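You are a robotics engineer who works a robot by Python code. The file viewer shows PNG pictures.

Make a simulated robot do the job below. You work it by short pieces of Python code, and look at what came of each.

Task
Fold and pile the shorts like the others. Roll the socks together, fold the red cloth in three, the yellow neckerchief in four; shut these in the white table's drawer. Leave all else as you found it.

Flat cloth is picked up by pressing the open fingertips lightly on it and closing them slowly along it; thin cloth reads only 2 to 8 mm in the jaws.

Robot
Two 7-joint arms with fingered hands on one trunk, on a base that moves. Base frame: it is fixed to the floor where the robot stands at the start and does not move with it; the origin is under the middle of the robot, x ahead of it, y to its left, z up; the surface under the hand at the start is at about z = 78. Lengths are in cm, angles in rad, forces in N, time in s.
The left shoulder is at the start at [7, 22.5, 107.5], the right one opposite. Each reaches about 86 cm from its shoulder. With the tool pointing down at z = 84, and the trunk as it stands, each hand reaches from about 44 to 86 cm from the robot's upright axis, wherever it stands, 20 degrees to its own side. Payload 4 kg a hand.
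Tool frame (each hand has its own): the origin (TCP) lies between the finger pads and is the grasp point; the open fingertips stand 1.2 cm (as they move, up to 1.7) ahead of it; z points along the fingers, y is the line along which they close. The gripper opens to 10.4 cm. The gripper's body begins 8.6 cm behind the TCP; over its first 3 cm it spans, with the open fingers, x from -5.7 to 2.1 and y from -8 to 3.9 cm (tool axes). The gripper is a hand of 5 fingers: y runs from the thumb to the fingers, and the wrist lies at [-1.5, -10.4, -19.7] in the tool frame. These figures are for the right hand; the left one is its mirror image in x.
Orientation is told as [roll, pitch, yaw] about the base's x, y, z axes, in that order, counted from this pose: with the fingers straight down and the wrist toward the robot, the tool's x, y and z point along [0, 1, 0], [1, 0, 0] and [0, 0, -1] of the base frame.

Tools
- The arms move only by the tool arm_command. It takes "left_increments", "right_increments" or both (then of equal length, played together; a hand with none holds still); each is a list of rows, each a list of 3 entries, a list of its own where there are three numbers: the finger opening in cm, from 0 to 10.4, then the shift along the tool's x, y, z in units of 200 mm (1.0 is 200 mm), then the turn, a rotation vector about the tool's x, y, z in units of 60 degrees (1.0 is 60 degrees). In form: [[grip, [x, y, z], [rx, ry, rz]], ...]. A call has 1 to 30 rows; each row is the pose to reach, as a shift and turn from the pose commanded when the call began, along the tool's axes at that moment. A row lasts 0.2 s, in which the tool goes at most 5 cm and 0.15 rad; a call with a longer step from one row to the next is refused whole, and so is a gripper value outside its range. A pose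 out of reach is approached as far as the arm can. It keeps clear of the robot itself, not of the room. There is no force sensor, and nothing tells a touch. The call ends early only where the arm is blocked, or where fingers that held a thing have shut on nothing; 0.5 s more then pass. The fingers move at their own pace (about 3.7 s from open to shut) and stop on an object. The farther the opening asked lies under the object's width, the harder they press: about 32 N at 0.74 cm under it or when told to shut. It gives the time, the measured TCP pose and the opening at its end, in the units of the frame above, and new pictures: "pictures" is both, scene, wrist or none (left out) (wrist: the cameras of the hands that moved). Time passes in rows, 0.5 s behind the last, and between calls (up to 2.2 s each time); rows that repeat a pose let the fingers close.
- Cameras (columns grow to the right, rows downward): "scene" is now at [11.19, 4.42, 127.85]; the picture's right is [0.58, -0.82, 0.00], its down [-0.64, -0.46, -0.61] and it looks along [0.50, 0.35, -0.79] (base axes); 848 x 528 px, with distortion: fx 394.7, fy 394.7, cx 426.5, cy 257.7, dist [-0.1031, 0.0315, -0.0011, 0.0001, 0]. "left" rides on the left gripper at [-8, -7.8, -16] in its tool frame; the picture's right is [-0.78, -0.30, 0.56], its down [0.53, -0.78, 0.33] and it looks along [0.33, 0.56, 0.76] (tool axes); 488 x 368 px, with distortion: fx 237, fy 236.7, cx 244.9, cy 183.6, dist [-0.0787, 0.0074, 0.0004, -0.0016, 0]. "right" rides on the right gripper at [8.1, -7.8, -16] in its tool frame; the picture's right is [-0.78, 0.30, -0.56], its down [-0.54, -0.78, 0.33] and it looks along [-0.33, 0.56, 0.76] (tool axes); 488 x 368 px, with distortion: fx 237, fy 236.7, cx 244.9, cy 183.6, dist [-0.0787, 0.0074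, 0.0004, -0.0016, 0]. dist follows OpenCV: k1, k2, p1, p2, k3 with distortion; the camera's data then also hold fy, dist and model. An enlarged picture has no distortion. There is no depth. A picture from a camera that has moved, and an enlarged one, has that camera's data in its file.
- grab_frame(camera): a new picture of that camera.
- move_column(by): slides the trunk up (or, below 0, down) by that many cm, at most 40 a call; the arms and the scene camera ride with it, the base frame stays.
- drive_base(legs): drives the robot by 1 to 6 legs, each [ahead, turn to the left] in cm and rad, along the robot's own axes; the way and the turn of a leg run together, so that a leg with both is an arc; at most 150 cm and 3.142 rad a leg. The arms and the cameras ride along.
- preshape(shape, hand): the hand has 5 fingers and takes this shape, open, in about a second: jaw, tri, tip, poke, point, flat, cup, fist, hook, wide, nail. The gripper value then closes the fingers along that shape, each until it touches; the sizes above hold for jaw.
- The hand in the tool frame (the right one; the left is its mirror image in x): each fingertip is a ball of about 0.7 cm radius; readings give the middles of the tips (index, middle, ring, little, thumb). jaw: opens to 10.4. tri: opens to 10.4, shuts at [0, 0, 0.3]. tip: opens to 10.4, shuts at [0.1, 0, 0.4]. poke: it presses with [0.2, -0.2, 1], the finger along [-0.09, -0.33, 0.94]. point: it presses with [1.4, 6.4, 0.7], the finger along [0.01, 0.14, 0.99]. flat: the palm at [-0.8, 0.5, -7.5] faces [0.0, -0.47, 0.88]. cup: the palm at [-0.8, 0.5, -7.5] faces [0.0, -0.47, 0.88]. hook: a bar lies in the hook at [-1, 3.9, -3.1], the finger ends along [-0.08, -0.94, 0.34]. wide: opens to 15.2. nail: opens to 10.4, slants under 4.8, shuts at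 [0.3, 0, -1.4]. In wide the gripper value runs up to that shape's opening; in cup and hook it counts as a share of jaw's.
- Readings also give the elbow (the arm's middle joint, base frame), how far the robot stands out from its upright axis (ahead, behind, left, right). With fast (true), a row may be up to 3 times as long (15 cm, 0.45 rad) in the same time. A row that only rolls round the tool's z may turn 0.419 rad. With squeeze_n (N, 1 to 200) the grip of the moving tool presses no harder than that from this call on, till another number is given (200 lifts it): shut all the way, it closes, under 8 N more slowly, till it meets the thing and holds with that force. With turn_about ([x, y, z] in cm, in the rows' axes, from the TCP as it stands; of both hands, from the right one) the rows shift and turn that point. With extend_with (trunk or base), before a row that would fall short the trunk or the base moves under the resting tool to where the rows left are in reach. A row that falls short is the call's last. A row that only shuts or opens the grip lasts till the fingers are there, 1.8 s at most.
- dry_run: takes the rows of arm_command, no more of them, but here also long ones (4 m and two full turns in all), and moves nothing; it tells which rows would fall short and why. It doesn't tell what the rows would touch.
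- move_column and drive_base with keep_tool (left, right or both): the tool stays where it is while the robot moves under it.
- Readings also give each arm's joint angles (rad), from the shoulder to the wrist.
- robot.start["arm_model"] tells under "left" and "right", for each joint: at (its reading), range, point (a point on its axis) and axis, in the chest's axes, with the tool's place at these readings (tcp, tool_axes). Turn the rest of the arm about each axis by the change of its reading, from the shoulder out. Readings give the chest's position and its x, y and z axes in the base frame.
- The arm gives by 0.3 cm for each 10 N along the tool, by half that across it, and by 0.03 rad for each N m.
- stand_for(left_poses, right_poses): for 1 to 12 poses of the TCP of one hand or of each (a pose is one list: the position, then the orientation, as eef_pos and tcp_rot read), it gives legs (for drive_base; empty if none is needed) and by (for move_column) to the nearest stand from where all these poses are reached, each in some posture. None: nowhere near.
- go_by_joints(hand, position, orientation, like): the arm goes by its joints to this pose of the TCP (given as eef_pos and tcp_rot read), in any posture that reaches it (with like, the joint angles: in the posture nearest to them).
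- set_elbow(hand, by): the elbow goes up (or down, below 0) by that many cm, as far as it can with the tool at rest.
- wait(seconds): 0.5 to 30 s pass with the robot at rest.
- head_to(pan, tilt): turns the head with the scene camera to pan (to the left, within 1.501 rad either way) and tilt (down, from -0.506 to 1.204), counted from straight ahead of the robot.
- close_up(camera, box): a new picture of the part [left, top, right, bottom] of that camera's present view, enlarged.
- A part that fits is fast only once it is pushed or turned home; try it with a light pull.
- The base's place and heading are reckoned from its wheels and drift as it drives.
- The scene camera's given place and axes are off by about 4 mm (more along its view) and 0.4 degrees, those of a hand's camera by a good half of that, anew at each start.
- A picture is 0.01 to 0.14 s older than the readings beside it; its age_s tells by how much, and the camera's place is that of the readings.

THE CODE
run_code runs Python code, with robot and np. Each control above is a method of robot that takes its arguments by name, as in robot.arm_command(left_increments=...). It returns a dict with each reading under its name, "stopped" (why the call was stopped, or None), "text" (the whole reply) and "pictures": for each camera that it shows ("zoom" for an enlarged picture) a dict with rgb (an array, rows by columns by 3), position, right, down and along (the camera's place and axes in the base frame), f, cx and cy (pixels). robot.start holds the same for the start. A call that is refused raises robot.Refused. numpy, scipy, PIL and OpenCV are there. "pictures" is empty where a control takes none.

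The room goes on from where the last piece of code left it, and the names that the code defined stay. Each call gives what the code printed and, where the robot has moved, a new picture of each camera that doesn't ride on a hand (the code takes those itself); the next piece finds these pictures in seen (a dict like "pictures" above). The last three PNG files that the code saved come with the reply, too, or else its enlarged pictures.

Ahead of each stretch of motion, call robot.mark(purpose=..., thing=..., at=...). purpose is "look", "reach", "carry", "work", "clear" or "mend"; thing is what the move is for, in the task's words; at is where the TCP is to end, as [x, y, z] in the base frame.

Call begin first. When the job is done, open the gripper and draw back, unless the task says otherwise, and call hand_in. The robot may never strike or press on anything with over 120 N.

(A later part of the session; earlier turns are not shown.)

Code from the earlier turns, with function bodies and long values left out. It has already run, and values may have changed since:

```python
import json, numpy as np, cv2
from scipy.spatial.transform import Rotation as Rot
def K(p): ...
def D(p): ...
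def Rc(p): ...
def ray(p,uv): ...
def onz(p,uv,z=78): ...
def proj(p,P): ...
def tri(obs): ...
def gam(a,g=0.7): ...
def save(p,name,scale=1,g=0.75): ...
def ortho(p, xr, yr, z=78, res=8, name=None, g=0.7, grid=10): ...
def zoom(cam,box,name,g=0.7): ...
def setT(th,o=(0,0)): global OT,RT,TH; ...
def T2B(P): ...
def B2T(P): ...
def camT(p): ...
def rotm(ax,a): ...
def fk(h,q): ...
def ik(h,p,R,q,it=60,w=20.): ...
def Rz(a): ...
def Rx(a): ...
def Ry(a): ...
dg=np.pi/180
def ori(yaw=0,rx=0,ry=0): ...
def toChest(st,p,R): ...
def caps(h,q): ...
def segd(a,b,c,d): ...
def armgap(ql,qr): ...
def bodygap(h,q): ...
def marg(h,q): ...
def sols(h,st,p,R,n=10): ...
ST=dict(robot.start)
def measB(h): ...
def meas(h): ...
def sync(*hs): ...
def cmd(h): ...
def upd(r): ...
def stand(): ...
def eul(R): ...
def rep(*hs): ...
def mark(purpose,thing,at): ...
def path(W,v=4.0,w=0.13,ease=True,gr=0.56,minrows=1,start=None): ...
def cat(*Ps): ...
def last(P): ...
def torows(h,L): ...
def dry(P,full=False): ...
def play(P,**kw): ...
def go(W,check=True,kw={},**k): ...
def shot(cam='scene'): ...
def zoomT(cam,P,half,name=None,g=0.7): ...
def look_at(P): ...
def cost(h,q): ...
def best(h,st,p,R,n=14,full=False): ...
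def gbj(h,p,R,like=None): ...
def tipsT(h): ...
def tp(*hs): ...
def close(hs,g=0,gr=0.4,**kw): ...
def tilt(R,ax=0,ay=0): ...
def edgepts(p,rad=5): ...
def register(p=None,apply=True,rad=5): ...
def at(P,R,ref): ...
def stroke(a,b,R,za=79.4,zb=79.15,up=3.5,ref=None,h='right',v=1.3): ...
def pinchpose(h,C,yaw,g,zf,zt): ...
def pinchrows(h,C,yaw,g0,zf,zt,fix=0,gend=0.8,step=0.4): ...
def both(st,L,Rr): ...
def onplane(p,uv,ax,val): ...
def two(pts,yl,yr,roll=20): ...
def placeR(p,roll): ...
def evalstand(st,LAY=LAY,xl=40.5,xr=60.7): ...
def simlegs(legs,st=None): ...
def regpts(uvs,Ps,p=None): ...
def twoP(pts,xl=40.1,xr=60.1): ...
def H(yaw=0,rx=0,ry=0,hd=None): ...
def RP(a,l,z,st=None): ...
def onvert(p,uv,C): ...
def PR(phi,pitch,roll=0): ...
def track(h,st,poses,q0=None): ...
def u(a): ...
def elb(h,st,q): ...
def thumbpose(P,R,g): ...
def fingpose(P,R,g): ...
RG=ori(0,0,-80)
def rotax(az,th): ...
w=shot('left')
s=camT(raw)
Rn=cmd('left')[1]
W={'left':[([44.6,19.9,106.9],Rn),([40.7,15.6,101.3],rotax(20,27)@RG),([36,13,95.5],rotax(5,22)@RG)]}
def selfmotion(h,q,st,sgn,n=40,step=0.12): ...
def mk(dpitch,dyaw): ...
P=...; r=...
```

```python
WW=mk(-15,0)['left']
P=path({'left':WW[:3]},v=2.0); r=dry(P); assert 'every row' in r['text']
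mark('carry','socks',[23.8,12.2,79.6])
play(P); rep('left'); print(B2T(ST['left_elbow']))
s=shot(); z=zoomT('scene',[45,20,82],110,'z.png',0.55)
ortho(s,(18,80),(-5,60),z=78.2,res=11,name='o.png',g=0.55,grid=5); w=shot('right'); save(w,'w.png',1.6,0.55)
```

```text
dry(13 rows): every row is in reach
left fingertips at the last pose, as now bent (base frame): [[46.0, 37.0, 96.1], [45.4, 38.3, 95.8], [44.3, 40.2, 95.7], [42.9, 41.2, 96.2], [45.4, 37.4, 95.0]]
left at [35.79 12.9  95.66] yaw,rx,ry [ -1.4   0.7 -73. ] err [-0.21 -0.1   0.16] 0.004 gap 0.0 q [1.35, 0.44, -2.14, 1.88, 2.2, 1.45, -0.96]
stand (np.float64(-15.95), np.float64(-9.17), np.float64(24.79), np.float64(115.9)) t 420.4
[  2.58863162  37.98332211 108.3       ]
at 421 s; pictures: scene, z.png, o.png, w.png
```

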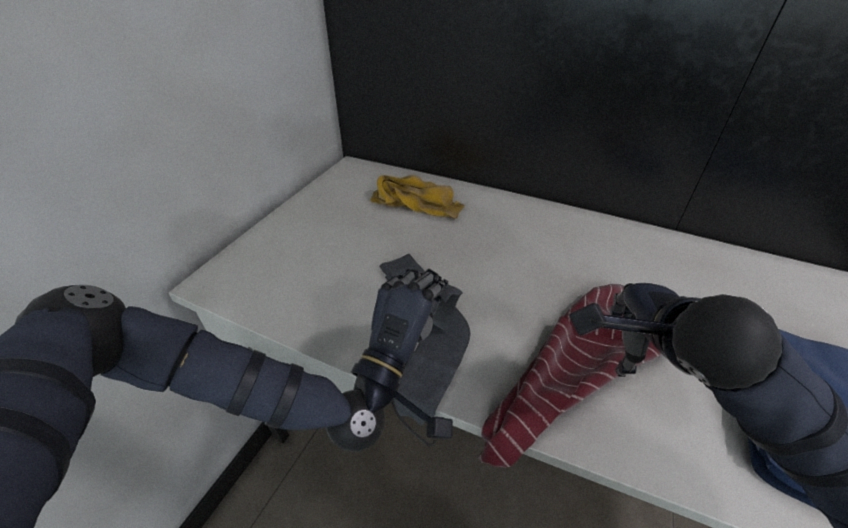

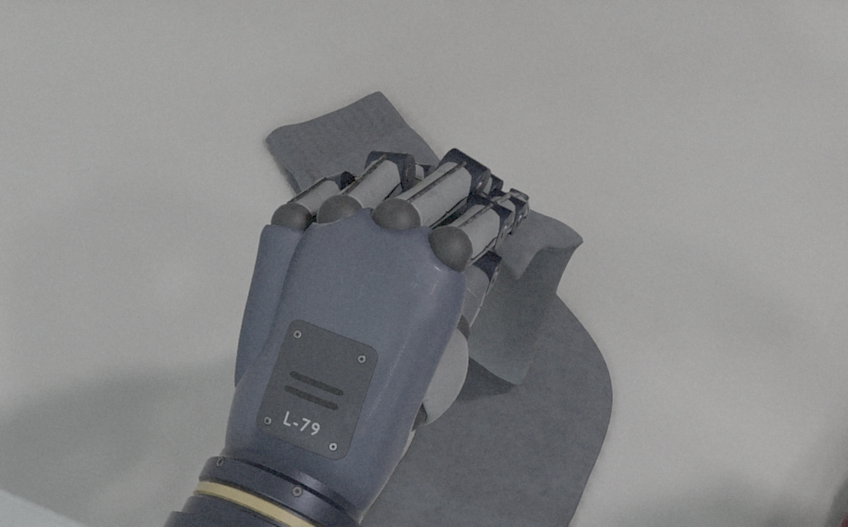

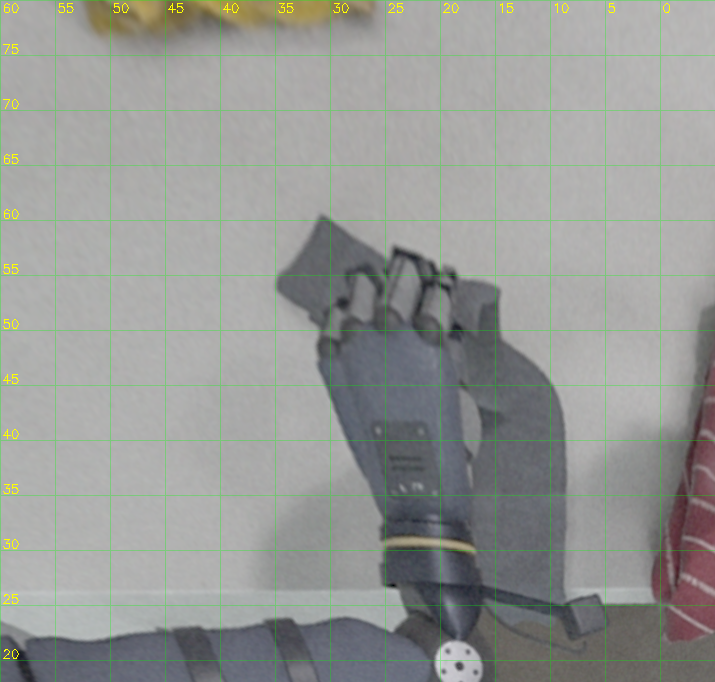

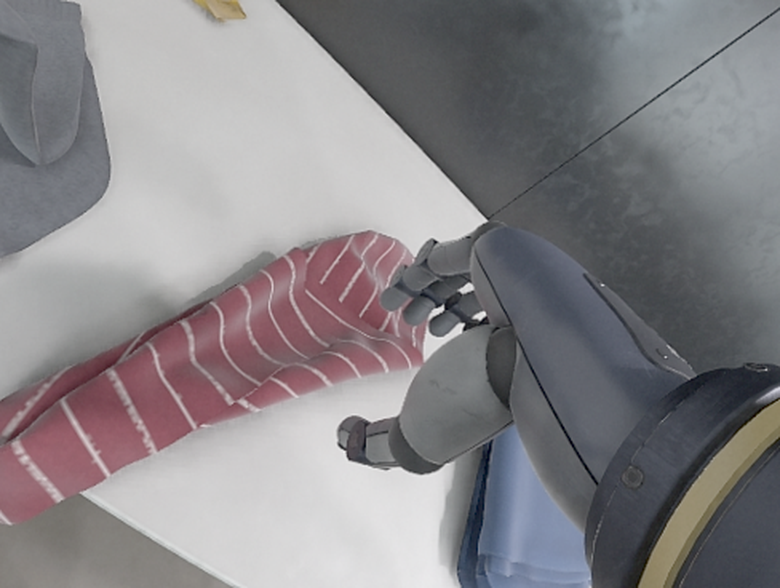

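```python
R=cmd('left')[1]
P=path({'left':[([36.3,15.0,102],R)]},v=1.8); r=dry(P); assert 'every row' in r['text']
play(P); rep('left')
s=shot(); z=zoomT('scene',[45,20,82],110,'z.png',0.55)
ortho(s,(18,80),(-5,60),z=78.2,res=11,name='o.png',g=0.55,grid=5); w=shot('right'); save(w,'w.png',1.6,0.55)
```

```text
dry(6 rows): every row is in reach
left fingertips at the last pose, as now bent (base frame): [[45.7, 39.0, 102.6], [45.1, 40.3, 102.3], [44.1, 42.2, 102.2], [42.6, 43.2, 102.7], [45.1, 39.4, 101.5]]
left at [ 36.07  14.9  102.19] yaw,rx,ry [ -1.3   0.6 -72.9] err [-0.23 -0.1   0.19] 0.004 gap 0.0 q [1.5, 0.54, -2.09, 2.01, 2.3, 1.36, -1.0]
stand (np.float64(-15.95), np.float64(-9.2), np.float64(24.79), np.float64(115.82)) t 422.4
at 423 s; pictures: scene, z.png, o.png, w.png
```

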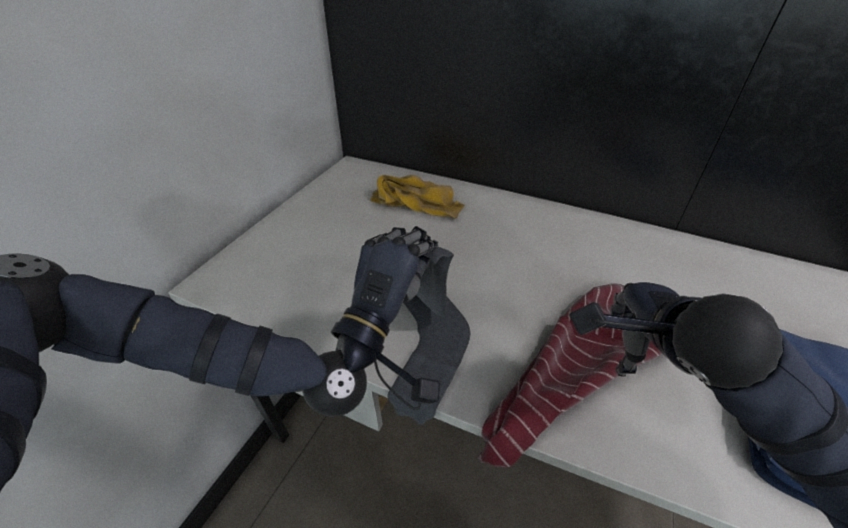

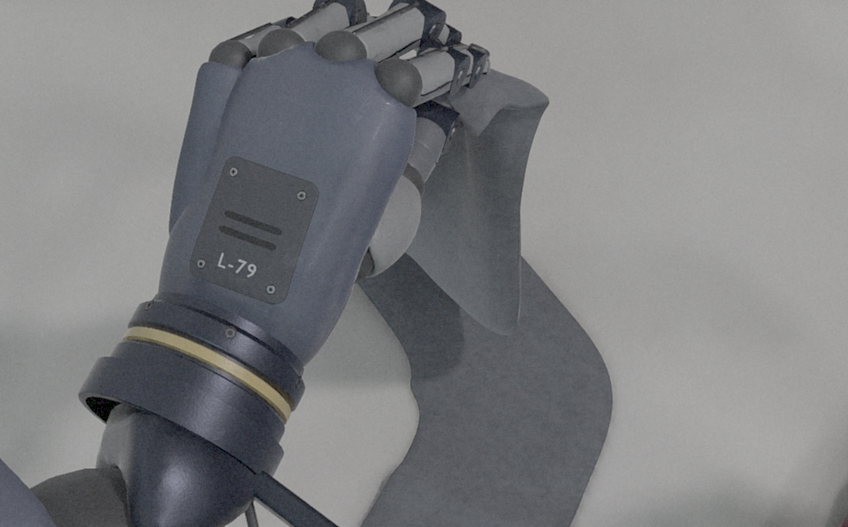

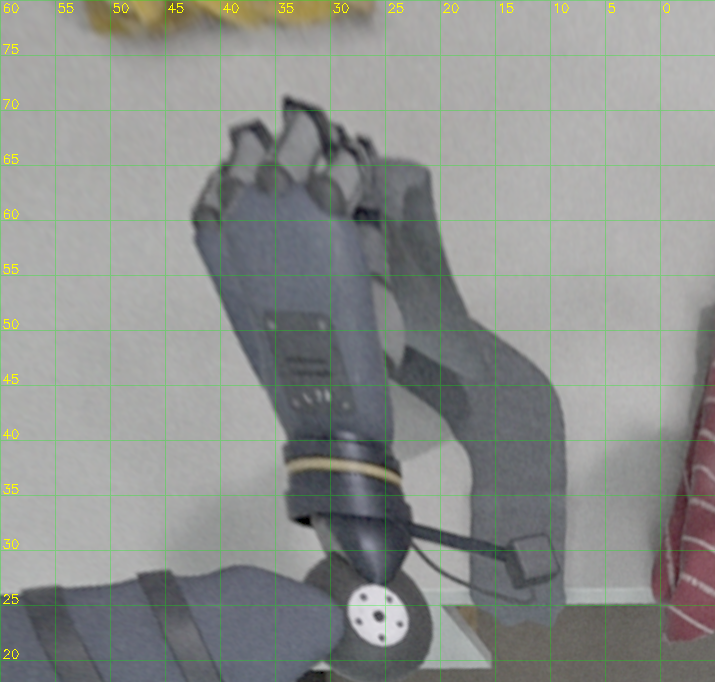

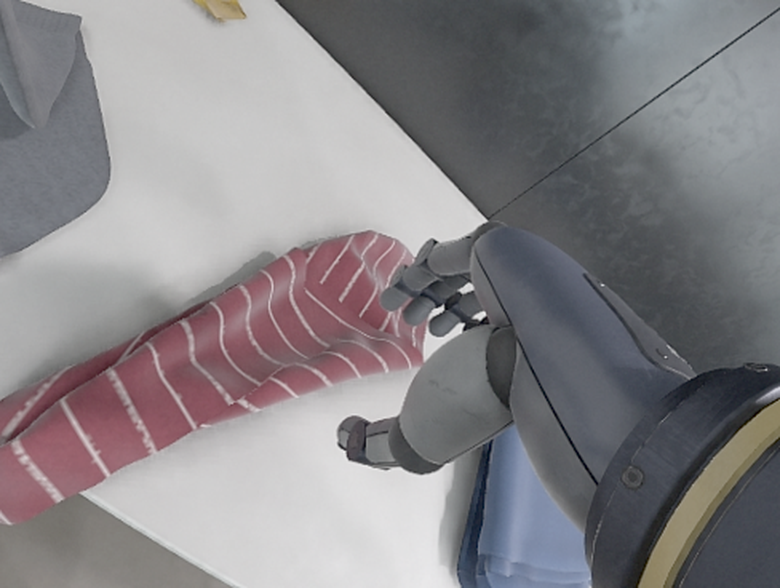

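```python
print(onz(w,np.array([[81,3],[81,16],[80,24]])/1.6,78.3).round(1))
zz=camT(robot.close_up(camera='right',box=[0,0,130,98])['pictures']['zoom']); save(zz,'z.png',1.6,0.55)
```

```text
[[60.1 30.2 78.3]
 [58.5 28.4 78.3]
 [57.5 27.3 78.3]]
at 423 s; pictures: z.png
```

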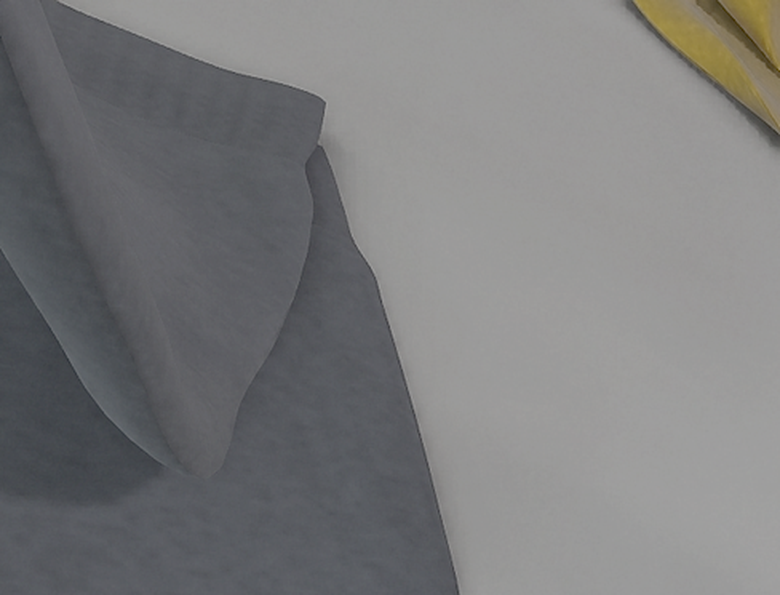

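```python
P=path({'left':[([35.2,13.0,101.6],R),([34.5,9.8,95],R),([29,10.3,86],ori(0,0,-76)),([24.3,11.9,80.2],RG)]},v=2.0); r=dry(P); assert 'every row' in r['text']
play(P); rep('left')
s=shot(); z=zoomT('scene',[40,18,78],110,'z.png',0.5)
ortho(z,(18,65),(0,40),z=78.3,res=16,name='o.png',g=0.5,grid=5); w=shot('left'); save(w,'w.png',1.6,0.55)
```

```text
dry(16 rows): every row is in reach
left fingertips at the last pose, as now bent (base frame): [[35.0, 32.8, 80.8], [34.4, 34.1, 80.5], [33.4, 36.1, 80.2], [31.9, 37.1, 80.6], [34.5, 33.2, 79.7]]
left at [24.1  11.88 80.31] yaw,rx,ry [ -0.1  -0.  -79.9] err [-0.2  -0.02  0.11] 0.003 gap 0.0 q [0.8, 0.47, -2.1, 1.59, 1.63, 1.63, -0.84]
stand (np.float64(-15.96), np.float64(-9.2), np.float64(24.79), np.float64(115.93)) t 426.1
at 426 s; pictures: scene, z.png, o.png, w.png
```

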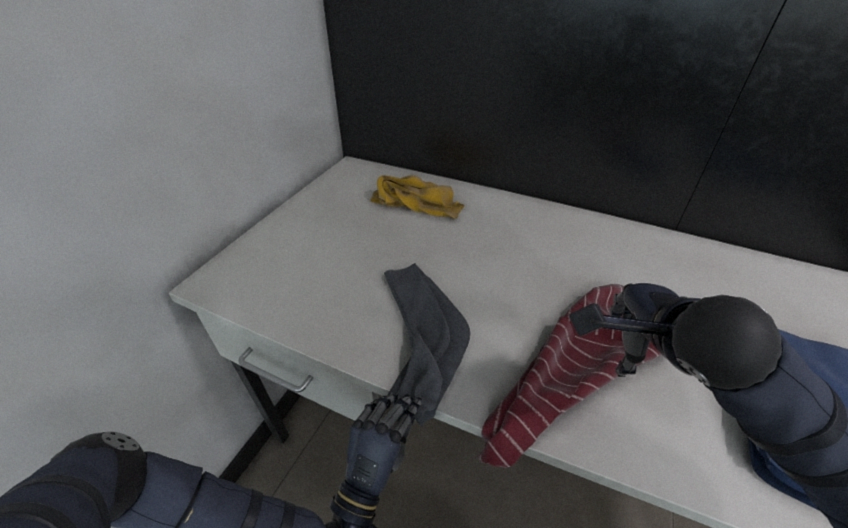

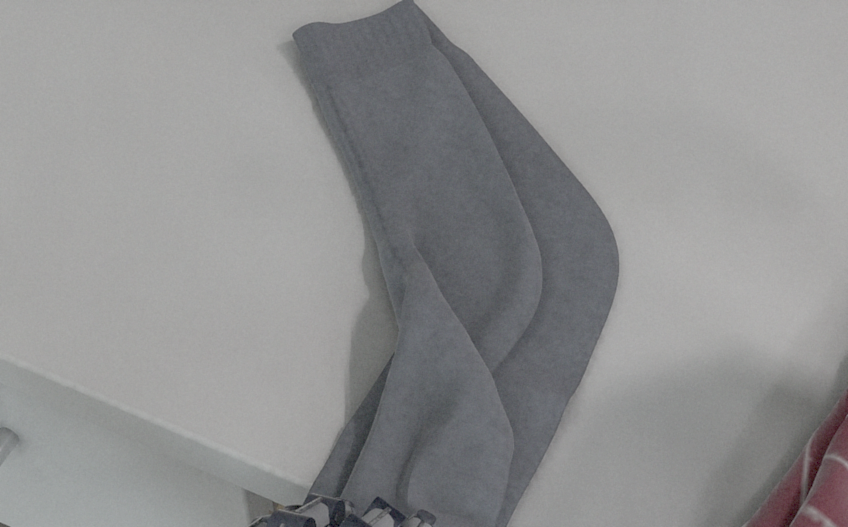

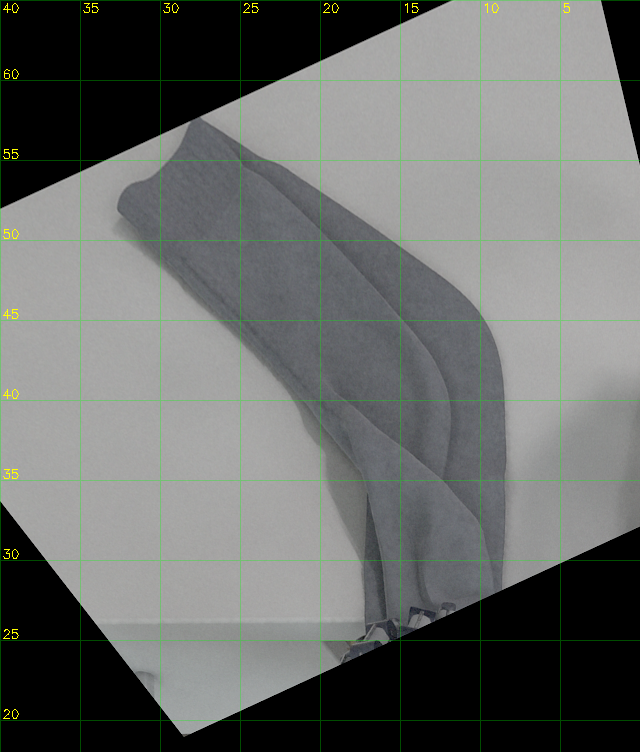

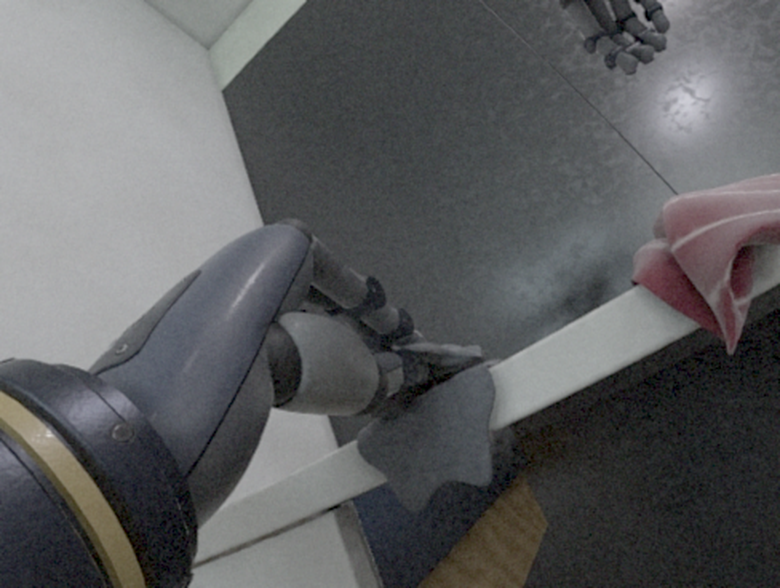

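```python
def dryq(P):
    N=len(next(iter(P.values()))); idx=np.unique(np.linspace(0,N-1,min(N,30)).round().astype(int))
    r=robot.dry_run(**{h+'_increments':torows(h,[L[i] for i in idx]) for h,L in P.items()}); return r['text'].split('\n')[0][:260]
for pe_ in (30,40,50,60,70):
    W={'left':[([25,12.5,82],ori(0,0,-60)),([28,12.5,84],ori(0,0,-10)),([31,12.5,81],ori(0,0,pe_)),([27,12.5,80],ori(0,0,pe_))]}
    print(pe_,dryq(path(W)))
for st in [stand(),(-16,-9.2,24.8,122),(-11,-7,24.8,116),(-11,-7,24.8,122)]:
    print(st,[(p,(best('left',st,np.array([31,12.5,80.]),ori(0,0,p),n=6) or [0,None])[1]) for p in(30,40,50,60,70)],(best('left',st,np.array([19,12.5,77.]),ori(0,0,-70),n=6) or [0,None])[1:])
```

```text
30 every row is in reach
40 every row is in reach
50 every row is in reach
60 every row is in reach
70 left hand would fall short: row 24, 25, 26, 27 (row 24: the arm is stretched; short by 0.5 cm and 0.087 rad; another posture of the arm reaches the last pose; with extend_with the robot looks for a place from which the rows are in reach)
(np.float64(-15.96), np.float64(-9.2), np.float64(24.79), np.float64(115.93)) [(30, 0.46), (40, 0.48), (50, 0.37), (60, 0.03), (70, None)] (0.64, 6.8)
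(-16, -9.2, 24.8, 122) [(30, 0.57), (40, 0.45), (50, 0.29), (60, None), (70, None)] (0.46, 7.1)
(-11, -7, 24.8, 116) [(30, 0.54), (40, 0.45), (50, 0.36), (60, 0.37), (70, 0.15)] (0.71, 1.6)
(-11, -7, 24.8, 122) [(30, 0.65), (40, 0.55), (50, 0.46), (60, 0.3), (70, None)] (0.54, 1.9)
at 426 s; pictures: scene
```

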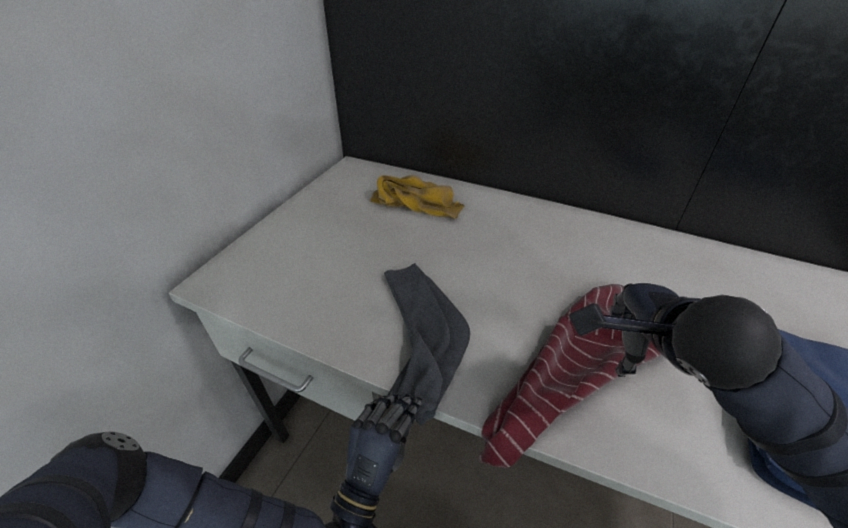

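```python
Y=12.6; RH=ori(0,0,-86)
P=path({'left':[thumbpose([23.6,12.1,77.3],RG,2.0),thumbpose([22.6,12.4,74.8],ori(0,0,-83),4.6),thumbpose([23.2,Y,72.2],RH,7.0)]},ease=False,gr=0.55)
print(dryq(P)); mark('reach','socks',[25,Y,78.5]); play(P); rep('left')
zw=zoomT('left',[25,13,76.5],75,'zw.png',0.5); z=zoomT('scene',[26,13,77],60,'z.png',0.5)
```

```text
every row is in reach
left at [22.99 12.55 76.55] yaw,rx,ry [ -0.3  -0.1 -86. ] err [-0.2  -0.05  0.09] 0.005 gap 6.79 q [0.65, 0.41, -2.02, 1.32, 1.48, 1.7, -0.69]
stand (np.float64(-15.95), np.float64(-9.2), np.float64(24.79), np.float64(115.93)) t 429.3
at 429 s; pictures: scene, zw.png, z.png
```

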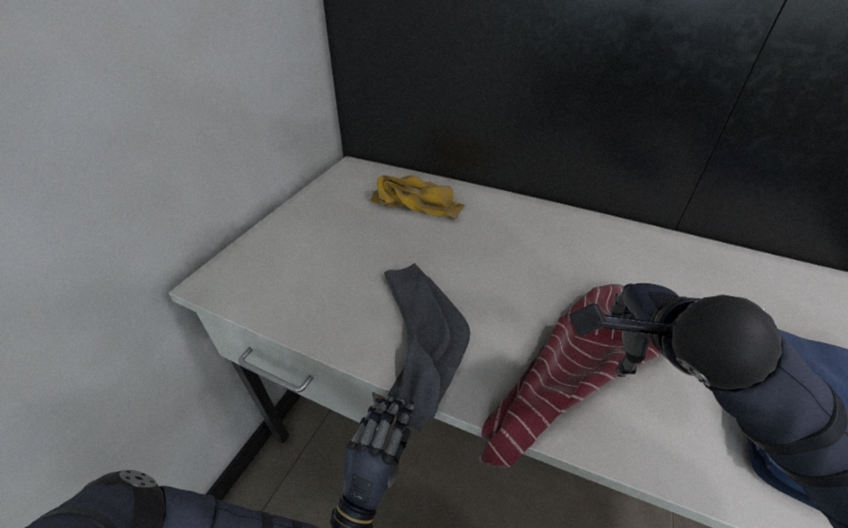

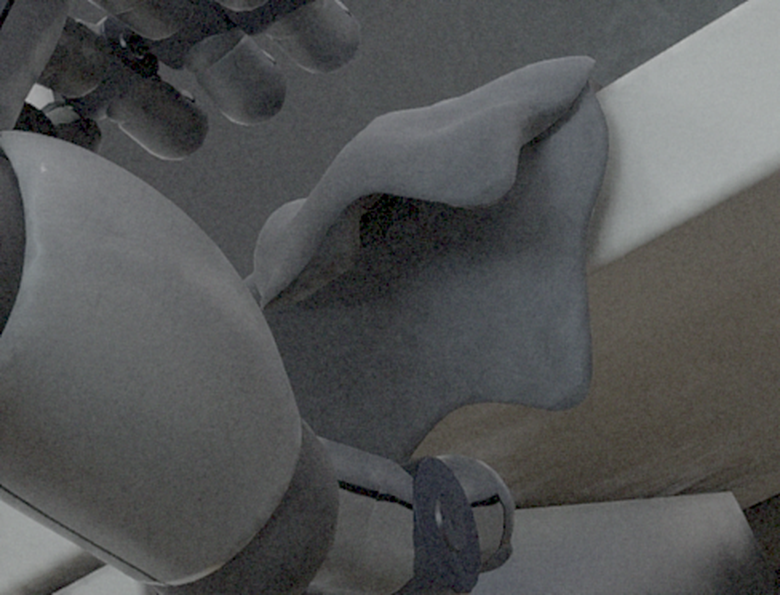

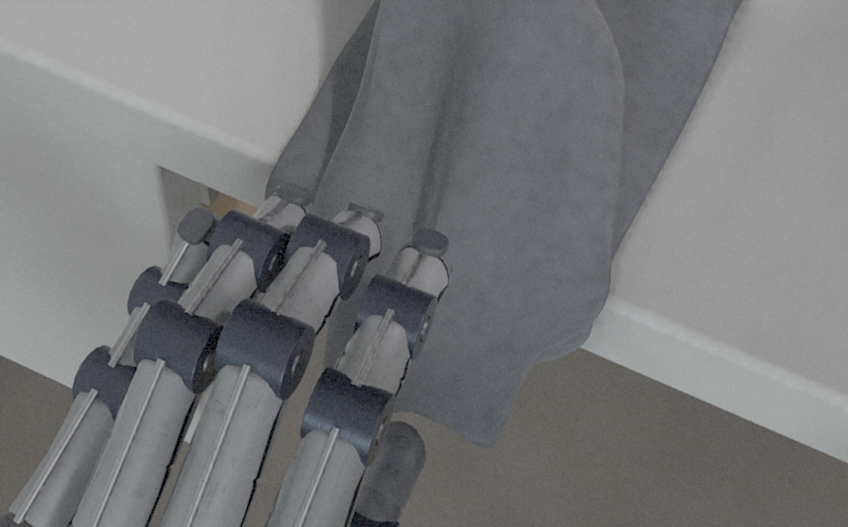

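```python
RH=ori(0,0,-88)
P1=path({'left':[thumbpose([25.8,Y,72.3],RH,7.0),thumbpose([26.7,Y,73.3],RH,6.2),thumbpose([26.0,Y,74.0],RH,5.4),thumbpose([24.7,Y,74.8],RH,4.5),thumbpose([24.6,Y,76.2],ori(0,0,-85),3.0)]},v=0.9,gr=0.5,ease=False)
print(dryq(P1)); play(P1); rep('left')
zw=zoomT('left',[25,13,76.5],75,'zw.png',0.5); z=zoomT('scene',[26,13,77],60,'z.png',0.5)
```

```text
every row is in reach
left at [24.28 12.54 78.57] yaw,rx,ry [  0.1  -0.  -85.3] err [-0.22 -0.06  0.1 ] 0.006 gap 3.0 q [0.69, 0.44, -2.0, 1.4, 1.5, 1.65, -0.73]
stand (np.float64(-15.95), np.float64(-9.2), np.float64(24.79), np.float64(115.95)) t 431.9
at 432 s; pictures: scene, zw.png, z.png
```

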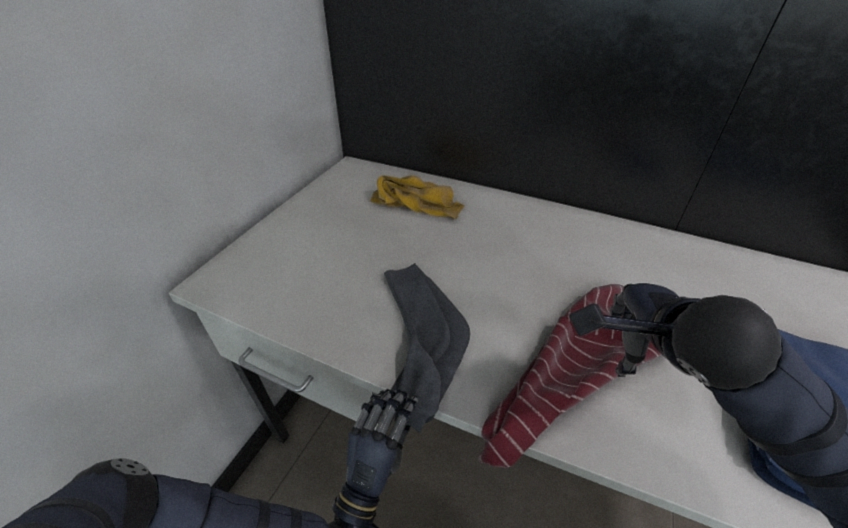

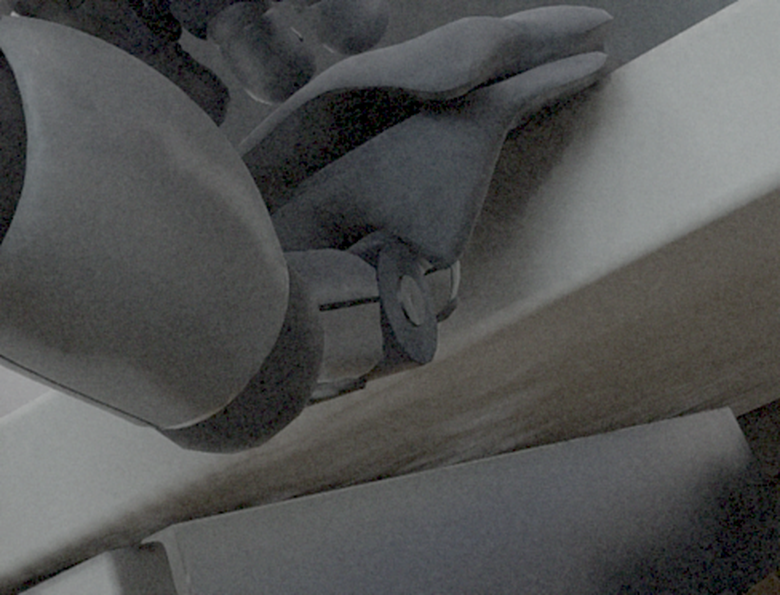

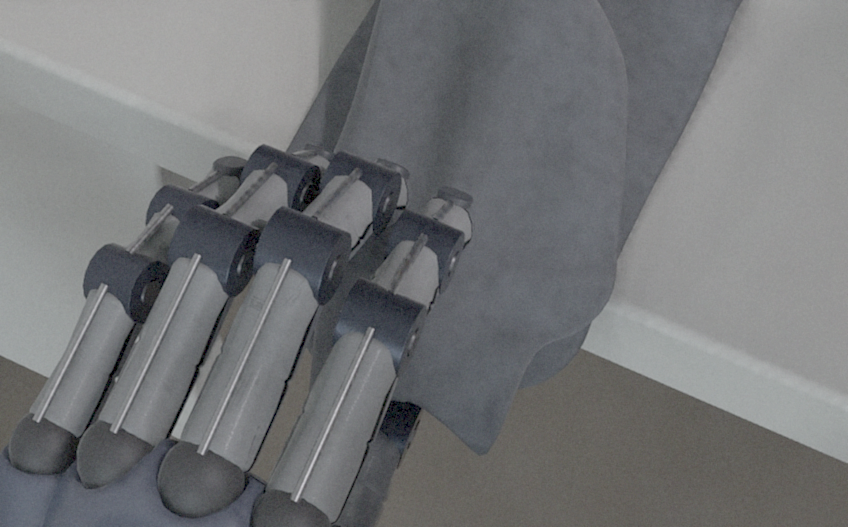

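```python
RH=ori(0,0,-83)
P1=path({'left':[thumbpose([24.3,Y,77.2],RH,2.2),thumbpose([25.1,Y,78.0],RH,1.4)]},v=0.7,gr=0.4,ease=False)
pe,_,_=thumbpose([25.15,Y,78.1],RH,0.6)
play(cat(P1,{'left':[(pe,RH,0.0)]*4})); rep('left'); tp('left')
zw=zoomT('left',[25,13,77.5],60,'zw.png',0.5); z=zoomT('scene',[26,13,77],60,'z.png',0.5)
```

```text
left at [24.8  12.48 79.29] yaw,rx,ry [  0.1  -0.2 -83.3] err [-0.18 -0.12  0.11] 0.007 gap 0.0 q [0.71, 0.46, -1.99, 1.46, 1.53, 1.6, -0.76]
stand (np.float64(-15.95), np.float64(-9.2), np.float64(24.79), np.float64(115.95)) t 434.2
left tips [[-0.61, 0.76, 0.52], [1.0, 0.26, 0.39], [2.76, -0.09, 0.17], [4.28, 0.22, -1.2], [-0.08, -0.89, 0.35]] low z [79.29 78.8  78.47 78.94 77.67]
at 434 s; pictures: scene, zw.png, z.png
```

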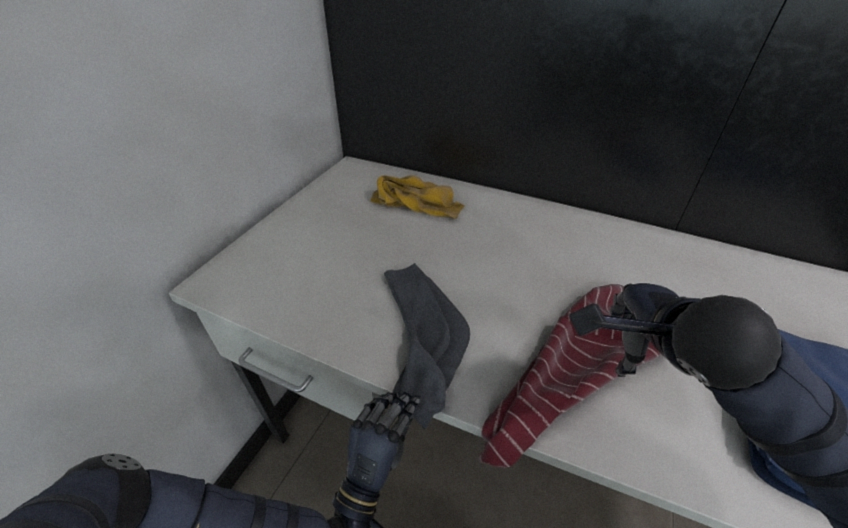

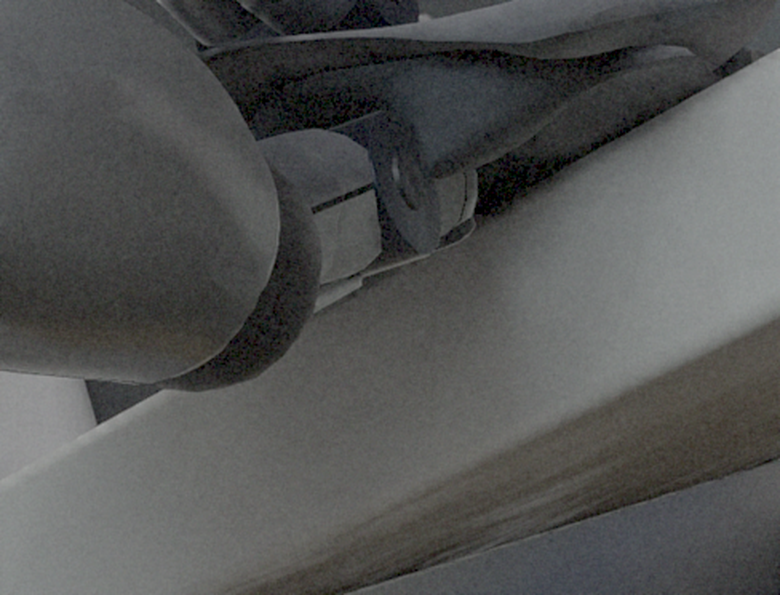

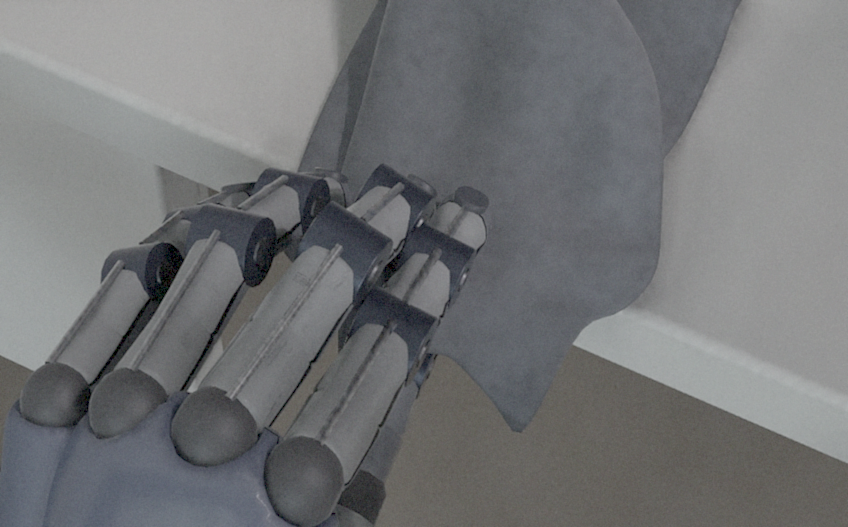

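```python
def FP(x,z,pitch,g,y=None,yaw=0):
    R=PR(yaw,pitch); p,_,_=fingpose([x,Y if y is None else y,z],R,max(g,0.3)); return (p,R,g)
W={'left':[FP(25.2,82,-58,0),FP(26.8,83.2,-15,0),FP(29.0,82.0,22,0),FP(31.0,79.7,50,0)]}
P=path(W,v=2); print(dryq(P),len(P['left']))
mark('work','socks',W['left'][-1][0]); play(P); rep('left'); print(B2T(ST['left_elbow']))
zw=zoomT('left',[29,13,79],75,'zw.png',0.5); z=zoomT('scene',[31,13,79],70,'z.png',0.5); zr=zoomT('right',[31,13,79],90,'zr.png',0.5)
```

```text
every row is in reach 20
left at [30.65 12.56 80.78] yaw,rx,ry [ 0.2 -0.2 49.8] err [-0.13 -0.04  0.16] 0.006 gap 0.0 q [1.08, -0.06, -1.06, 0.87, 0.94, -1.82, 0.36]
stand (np.float64(-15.96), np.float64(-9.22), np.float64(24.79), np.float64(115.95)) t 441.3
[  9.27925207  23.24712186 101.4       ]
at 441 s; pictures: scene, zw.png, z.png, zr.png
```

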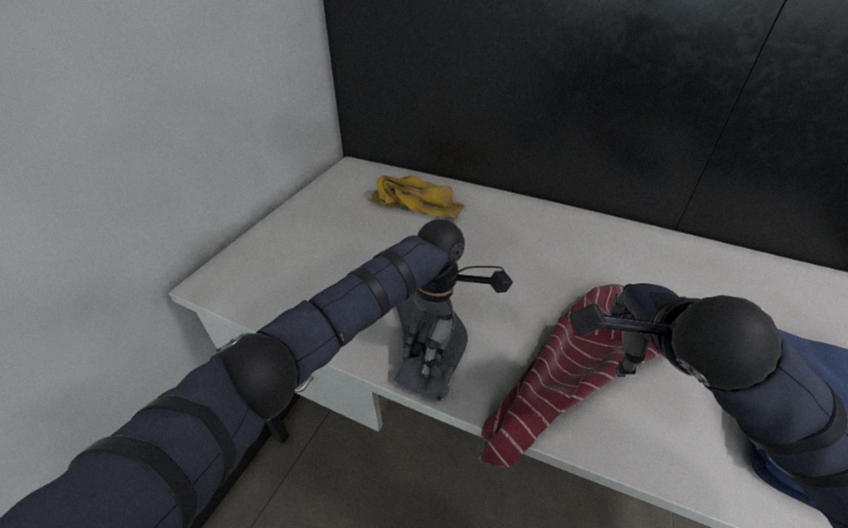

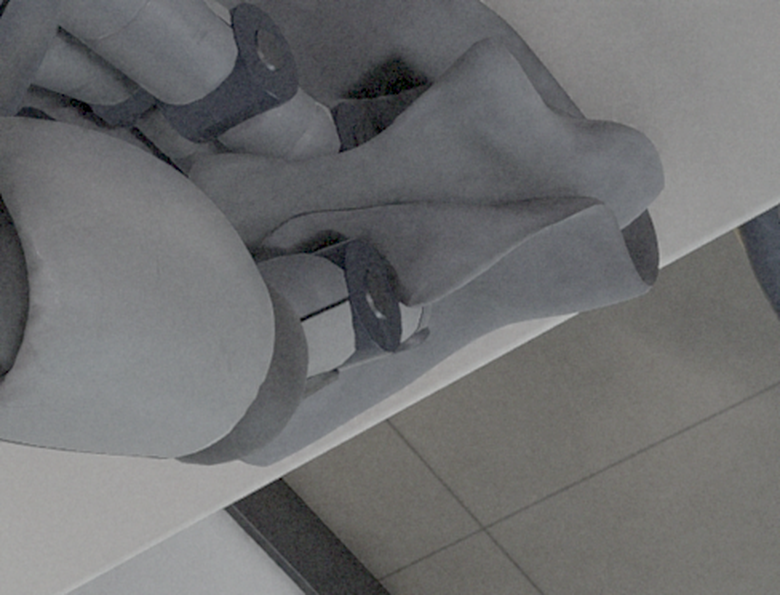

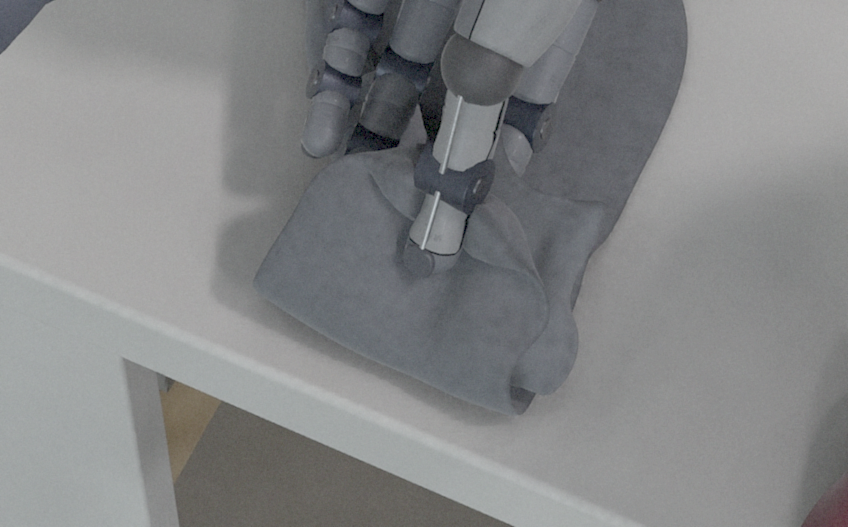

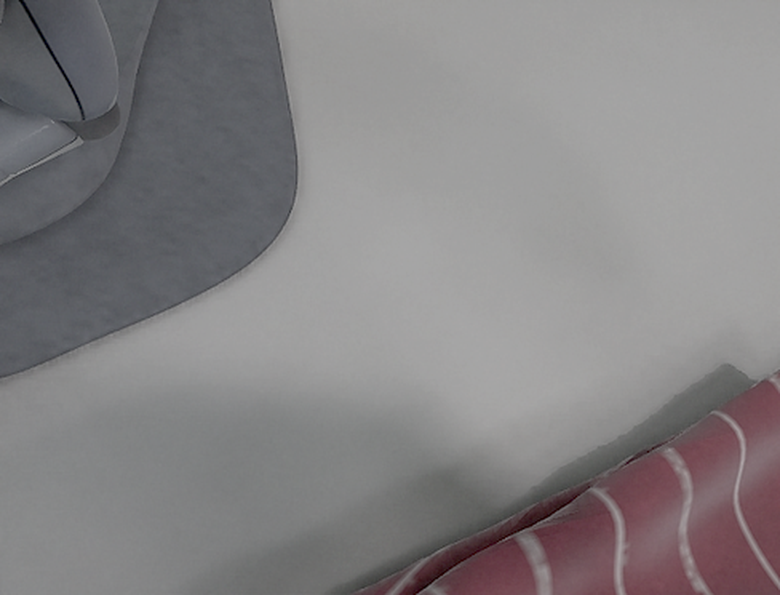

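```python
def TP(x,z,pitch,g,y=None,yaw=0):
    R=PR(yaw,pitch); p,_,_=thumbpose([x,Y if y is None else y,z],R,max(g,0.3)); return (p,R,g)
def FT(F,T,y=None,yaw=0):
    d=np.array(F,float)-np.array(T,float); g=np.linalg.norm(d)-1.45; pitch=-np.degrees(np.arctan2(d[1],d[0])); return FP(F[0],F[1],pitch,g,y,yaw)
print(tipsT('left').round(2))
W={'left':[FT((32.3,79.7),(29.9,81.0)),FT((34.4,80.0),(29.8,80.3)),FT((35.2,81.2),(29.7,79.6))]}
for e in W['left']: print(e[0].round(2),eul(e[1]),round(e[2],2))
P=path(W,v=1.5,ease=False); print(dryq(P),len(P['left']))
play(P); rep('left')
zw=zoomT('left',[30,13,79],75,'zw.png',0.5); z=zoomT('scene',[31,13,79],60,'z.png',0.5)
```

```text
[[30.7  11.86 79.92]
 [30.46 13.37 80.09]
 [30.45 15.32 80.74]
 [31.69 16.85 81.39]
 [29.86 12.32 81.12]]
[31.32 12.6  80.71] [ 0.   0.  28.4] 1.28
[32.15 12.6  80.57] [0.  0.  3.7] 3.16
[32.36 12.6  80.81] [  0.    0.  -16.2] 4.28
every row is in reach 9
left at [32.14 12.53 80.98] yaw,rx,ry [  0.1   0.  -16.4] err [-0.22 -0.07  0.17] 0.004 gap 4.25 q [0.68, 0.46, -1.15, 1.91, 0.13, -1.09, 0.88]
stand (np.float64(-15.97), np.float64(-9.2), np.float64(24.79), np.float64(115.88)) t 443.6
at 444 s; pictures: scene, zw.png, z.png
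```

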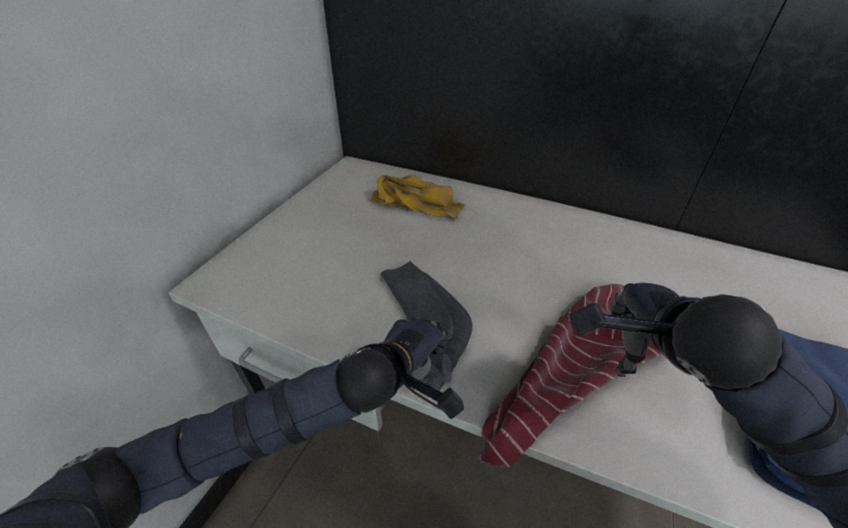

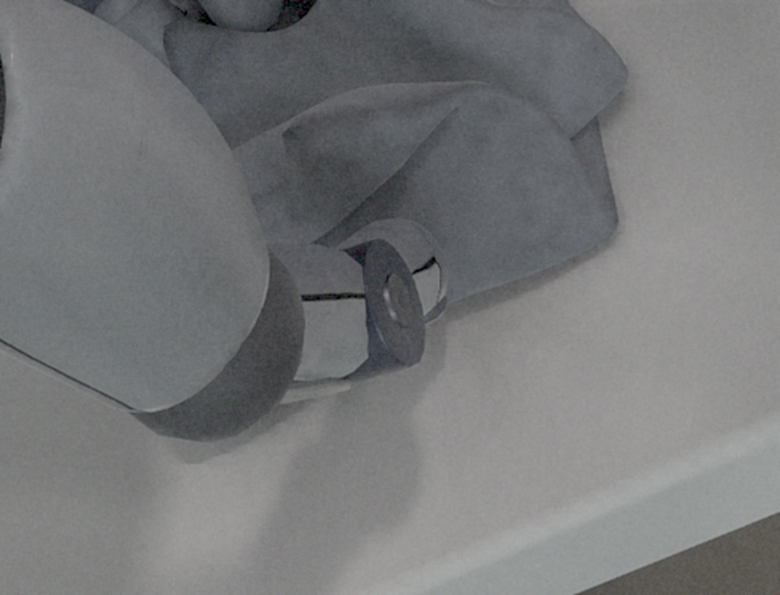

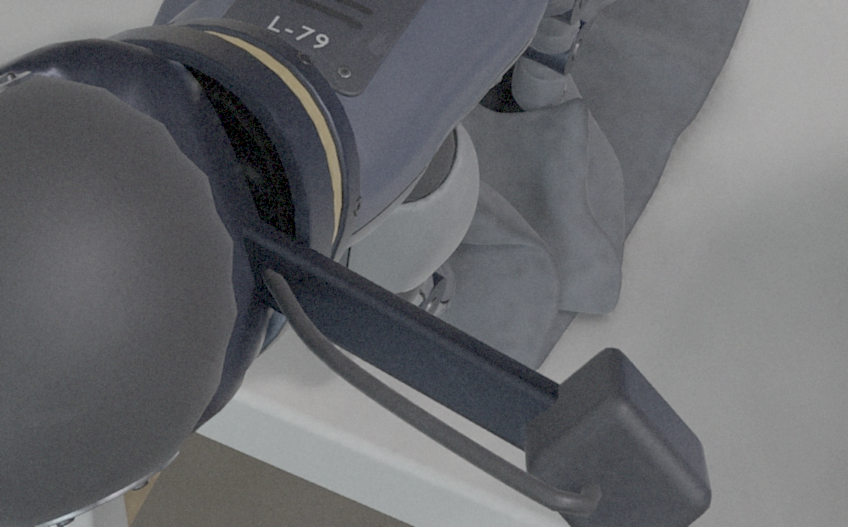

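```python
rep(); print(tipsT('left').round(2))
w=shot('left'); save(w,'w.png',1.8,0.5)
zw=zoomT('left',[33,11,79.5],95,'zw.png',0.5)
wr=shot('right'); save(wr,'wr.png',1.6,0.5)
```

```text
left at [32.14 12.53 80.98] yaw,rx,ry [  0.1   0.  -16.4] err [-0.22 -0.07  0.17] 0.004 gap 4.25 q [0.68, 0.46, -1.15, 1.91, 0.13, -1.09, 0.88]
right at [ 35.86 -13.87  96.03] yaw,rx,ry [ 10.3  -0.1 -10. ] err [-0.24 -0.08  0.14] 0.004 gap 6.08 q [0.48, 0.8, -0.4, 2.48, 0.39, -1.9, 0.95]
stand (np.float64(-15.97), np.float64(-9.2), np.float64(24.79), np.float64(115.88)) t 443.6
[[35.11 11.9  81.44]
 [34.89 13.6  81.44]
 [34.93 15.33 81.79]
 [34.58 16.73 83.01]
 [29.46 12.52 79.87]]
at 444 s; pictures: w.png, zw.png, wr.png
```

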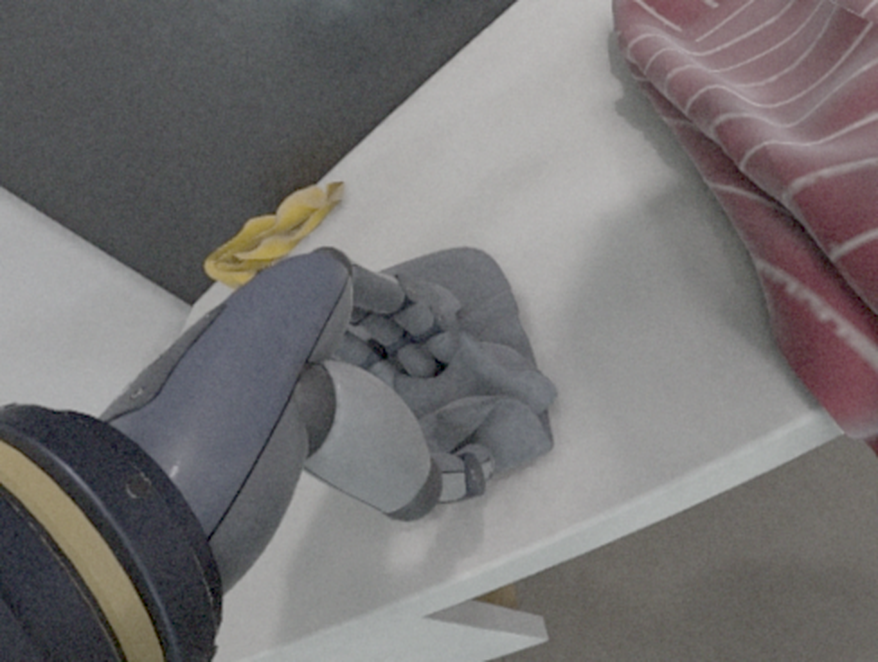

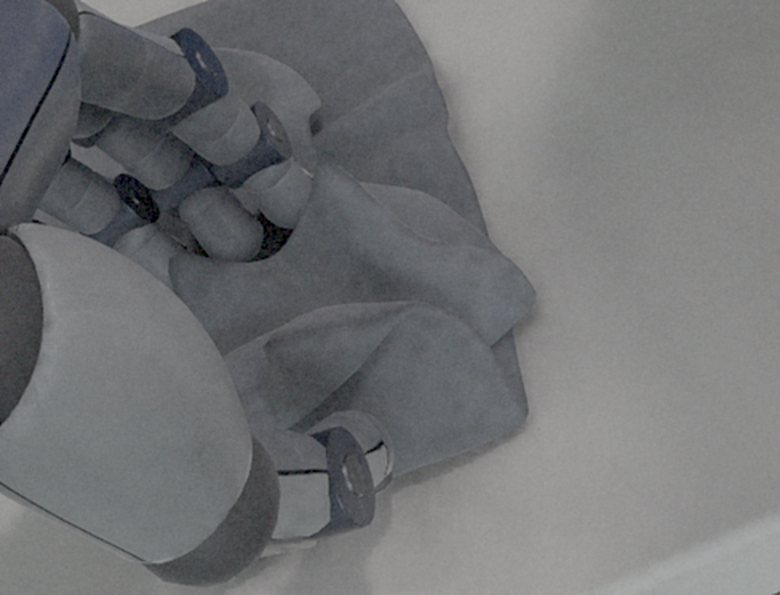

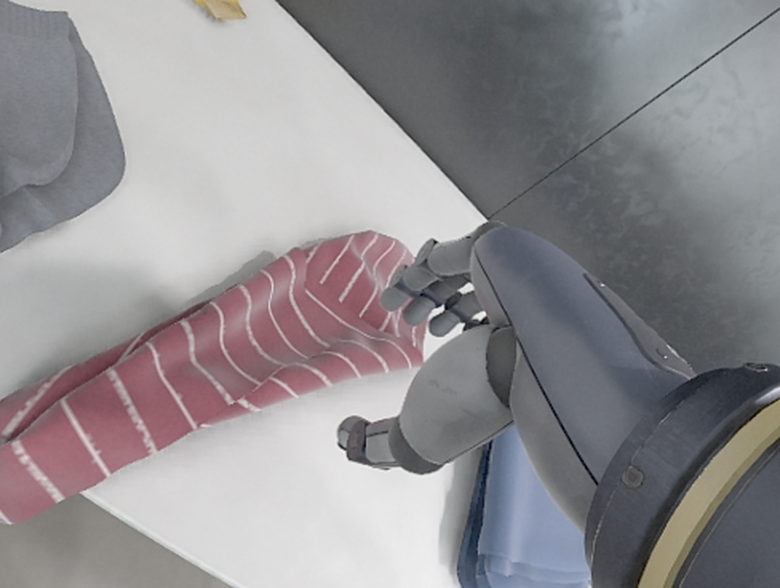

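```python
W={'left':[FT((36.6,81.5),(29.6,79.8)),FT((36.0,83.3),(29.2,80.4)),FT((33.0,82.8),(27.6,80.9)),FT((32.3,80.4),(27.2,79.6)),FT((32.2,79.3),(27.1,79.0))]}
P=path(W,v=1.6,ease=False); print(dryq(P),len(P['left']))
mark('work','socks',[25.5,Y,78]); play(P); rep('left')
zw=zoomT('left',[31,11,79.5],85,'zw1.png',0.5)
W={'left':[FT((29.8,79.3),(24.7,78.8)),FT((28.0,79.3),(23.7,76.4)),FT((26.3,79.3),(23.9,74.7))]}
P=path(W,v=1.3,ease=False); print(dryq(P),len(P['left']))
play(P); rep('left')
zw=zoomT('left',[26,11,78.5],85,'zw.png',0.5); z=zoomT('scene',[30,13,79],70,'z.png',0.5)
```

```text
every row is in reach 10
left at [29.48 12.53 79.84] yaw,rx,ry [ 0.   0.  -3.5] err [-0.17 -0.07  0.27] 0.002 gap 3.71 q [0.74, 0.44, -1.15, 1.9, 0.37, -1.26, 0.81]
stand (np.float64(-15.96), np.float64(-9.23), np.float64(24.79), np.float64(115.9)) t 446.4
every row is in reach 11
left at [24.58 12.54 77.3 ] yaw,rx,ry [ -0.2   0.  -62.8] err [-0.16 -0.06  0.08] 0.007 gap 3.78 q [0.09, 0.55, -1.08, 1.74, -1.83, -0.74, 2.2]
stand (np.float64(-15.93), np.float64(-9.2), np.float64(24.79), np.float64(115.91)) t 449.0
at 449 s; pictures: scene, zw1.png, zw.png, z.png
```

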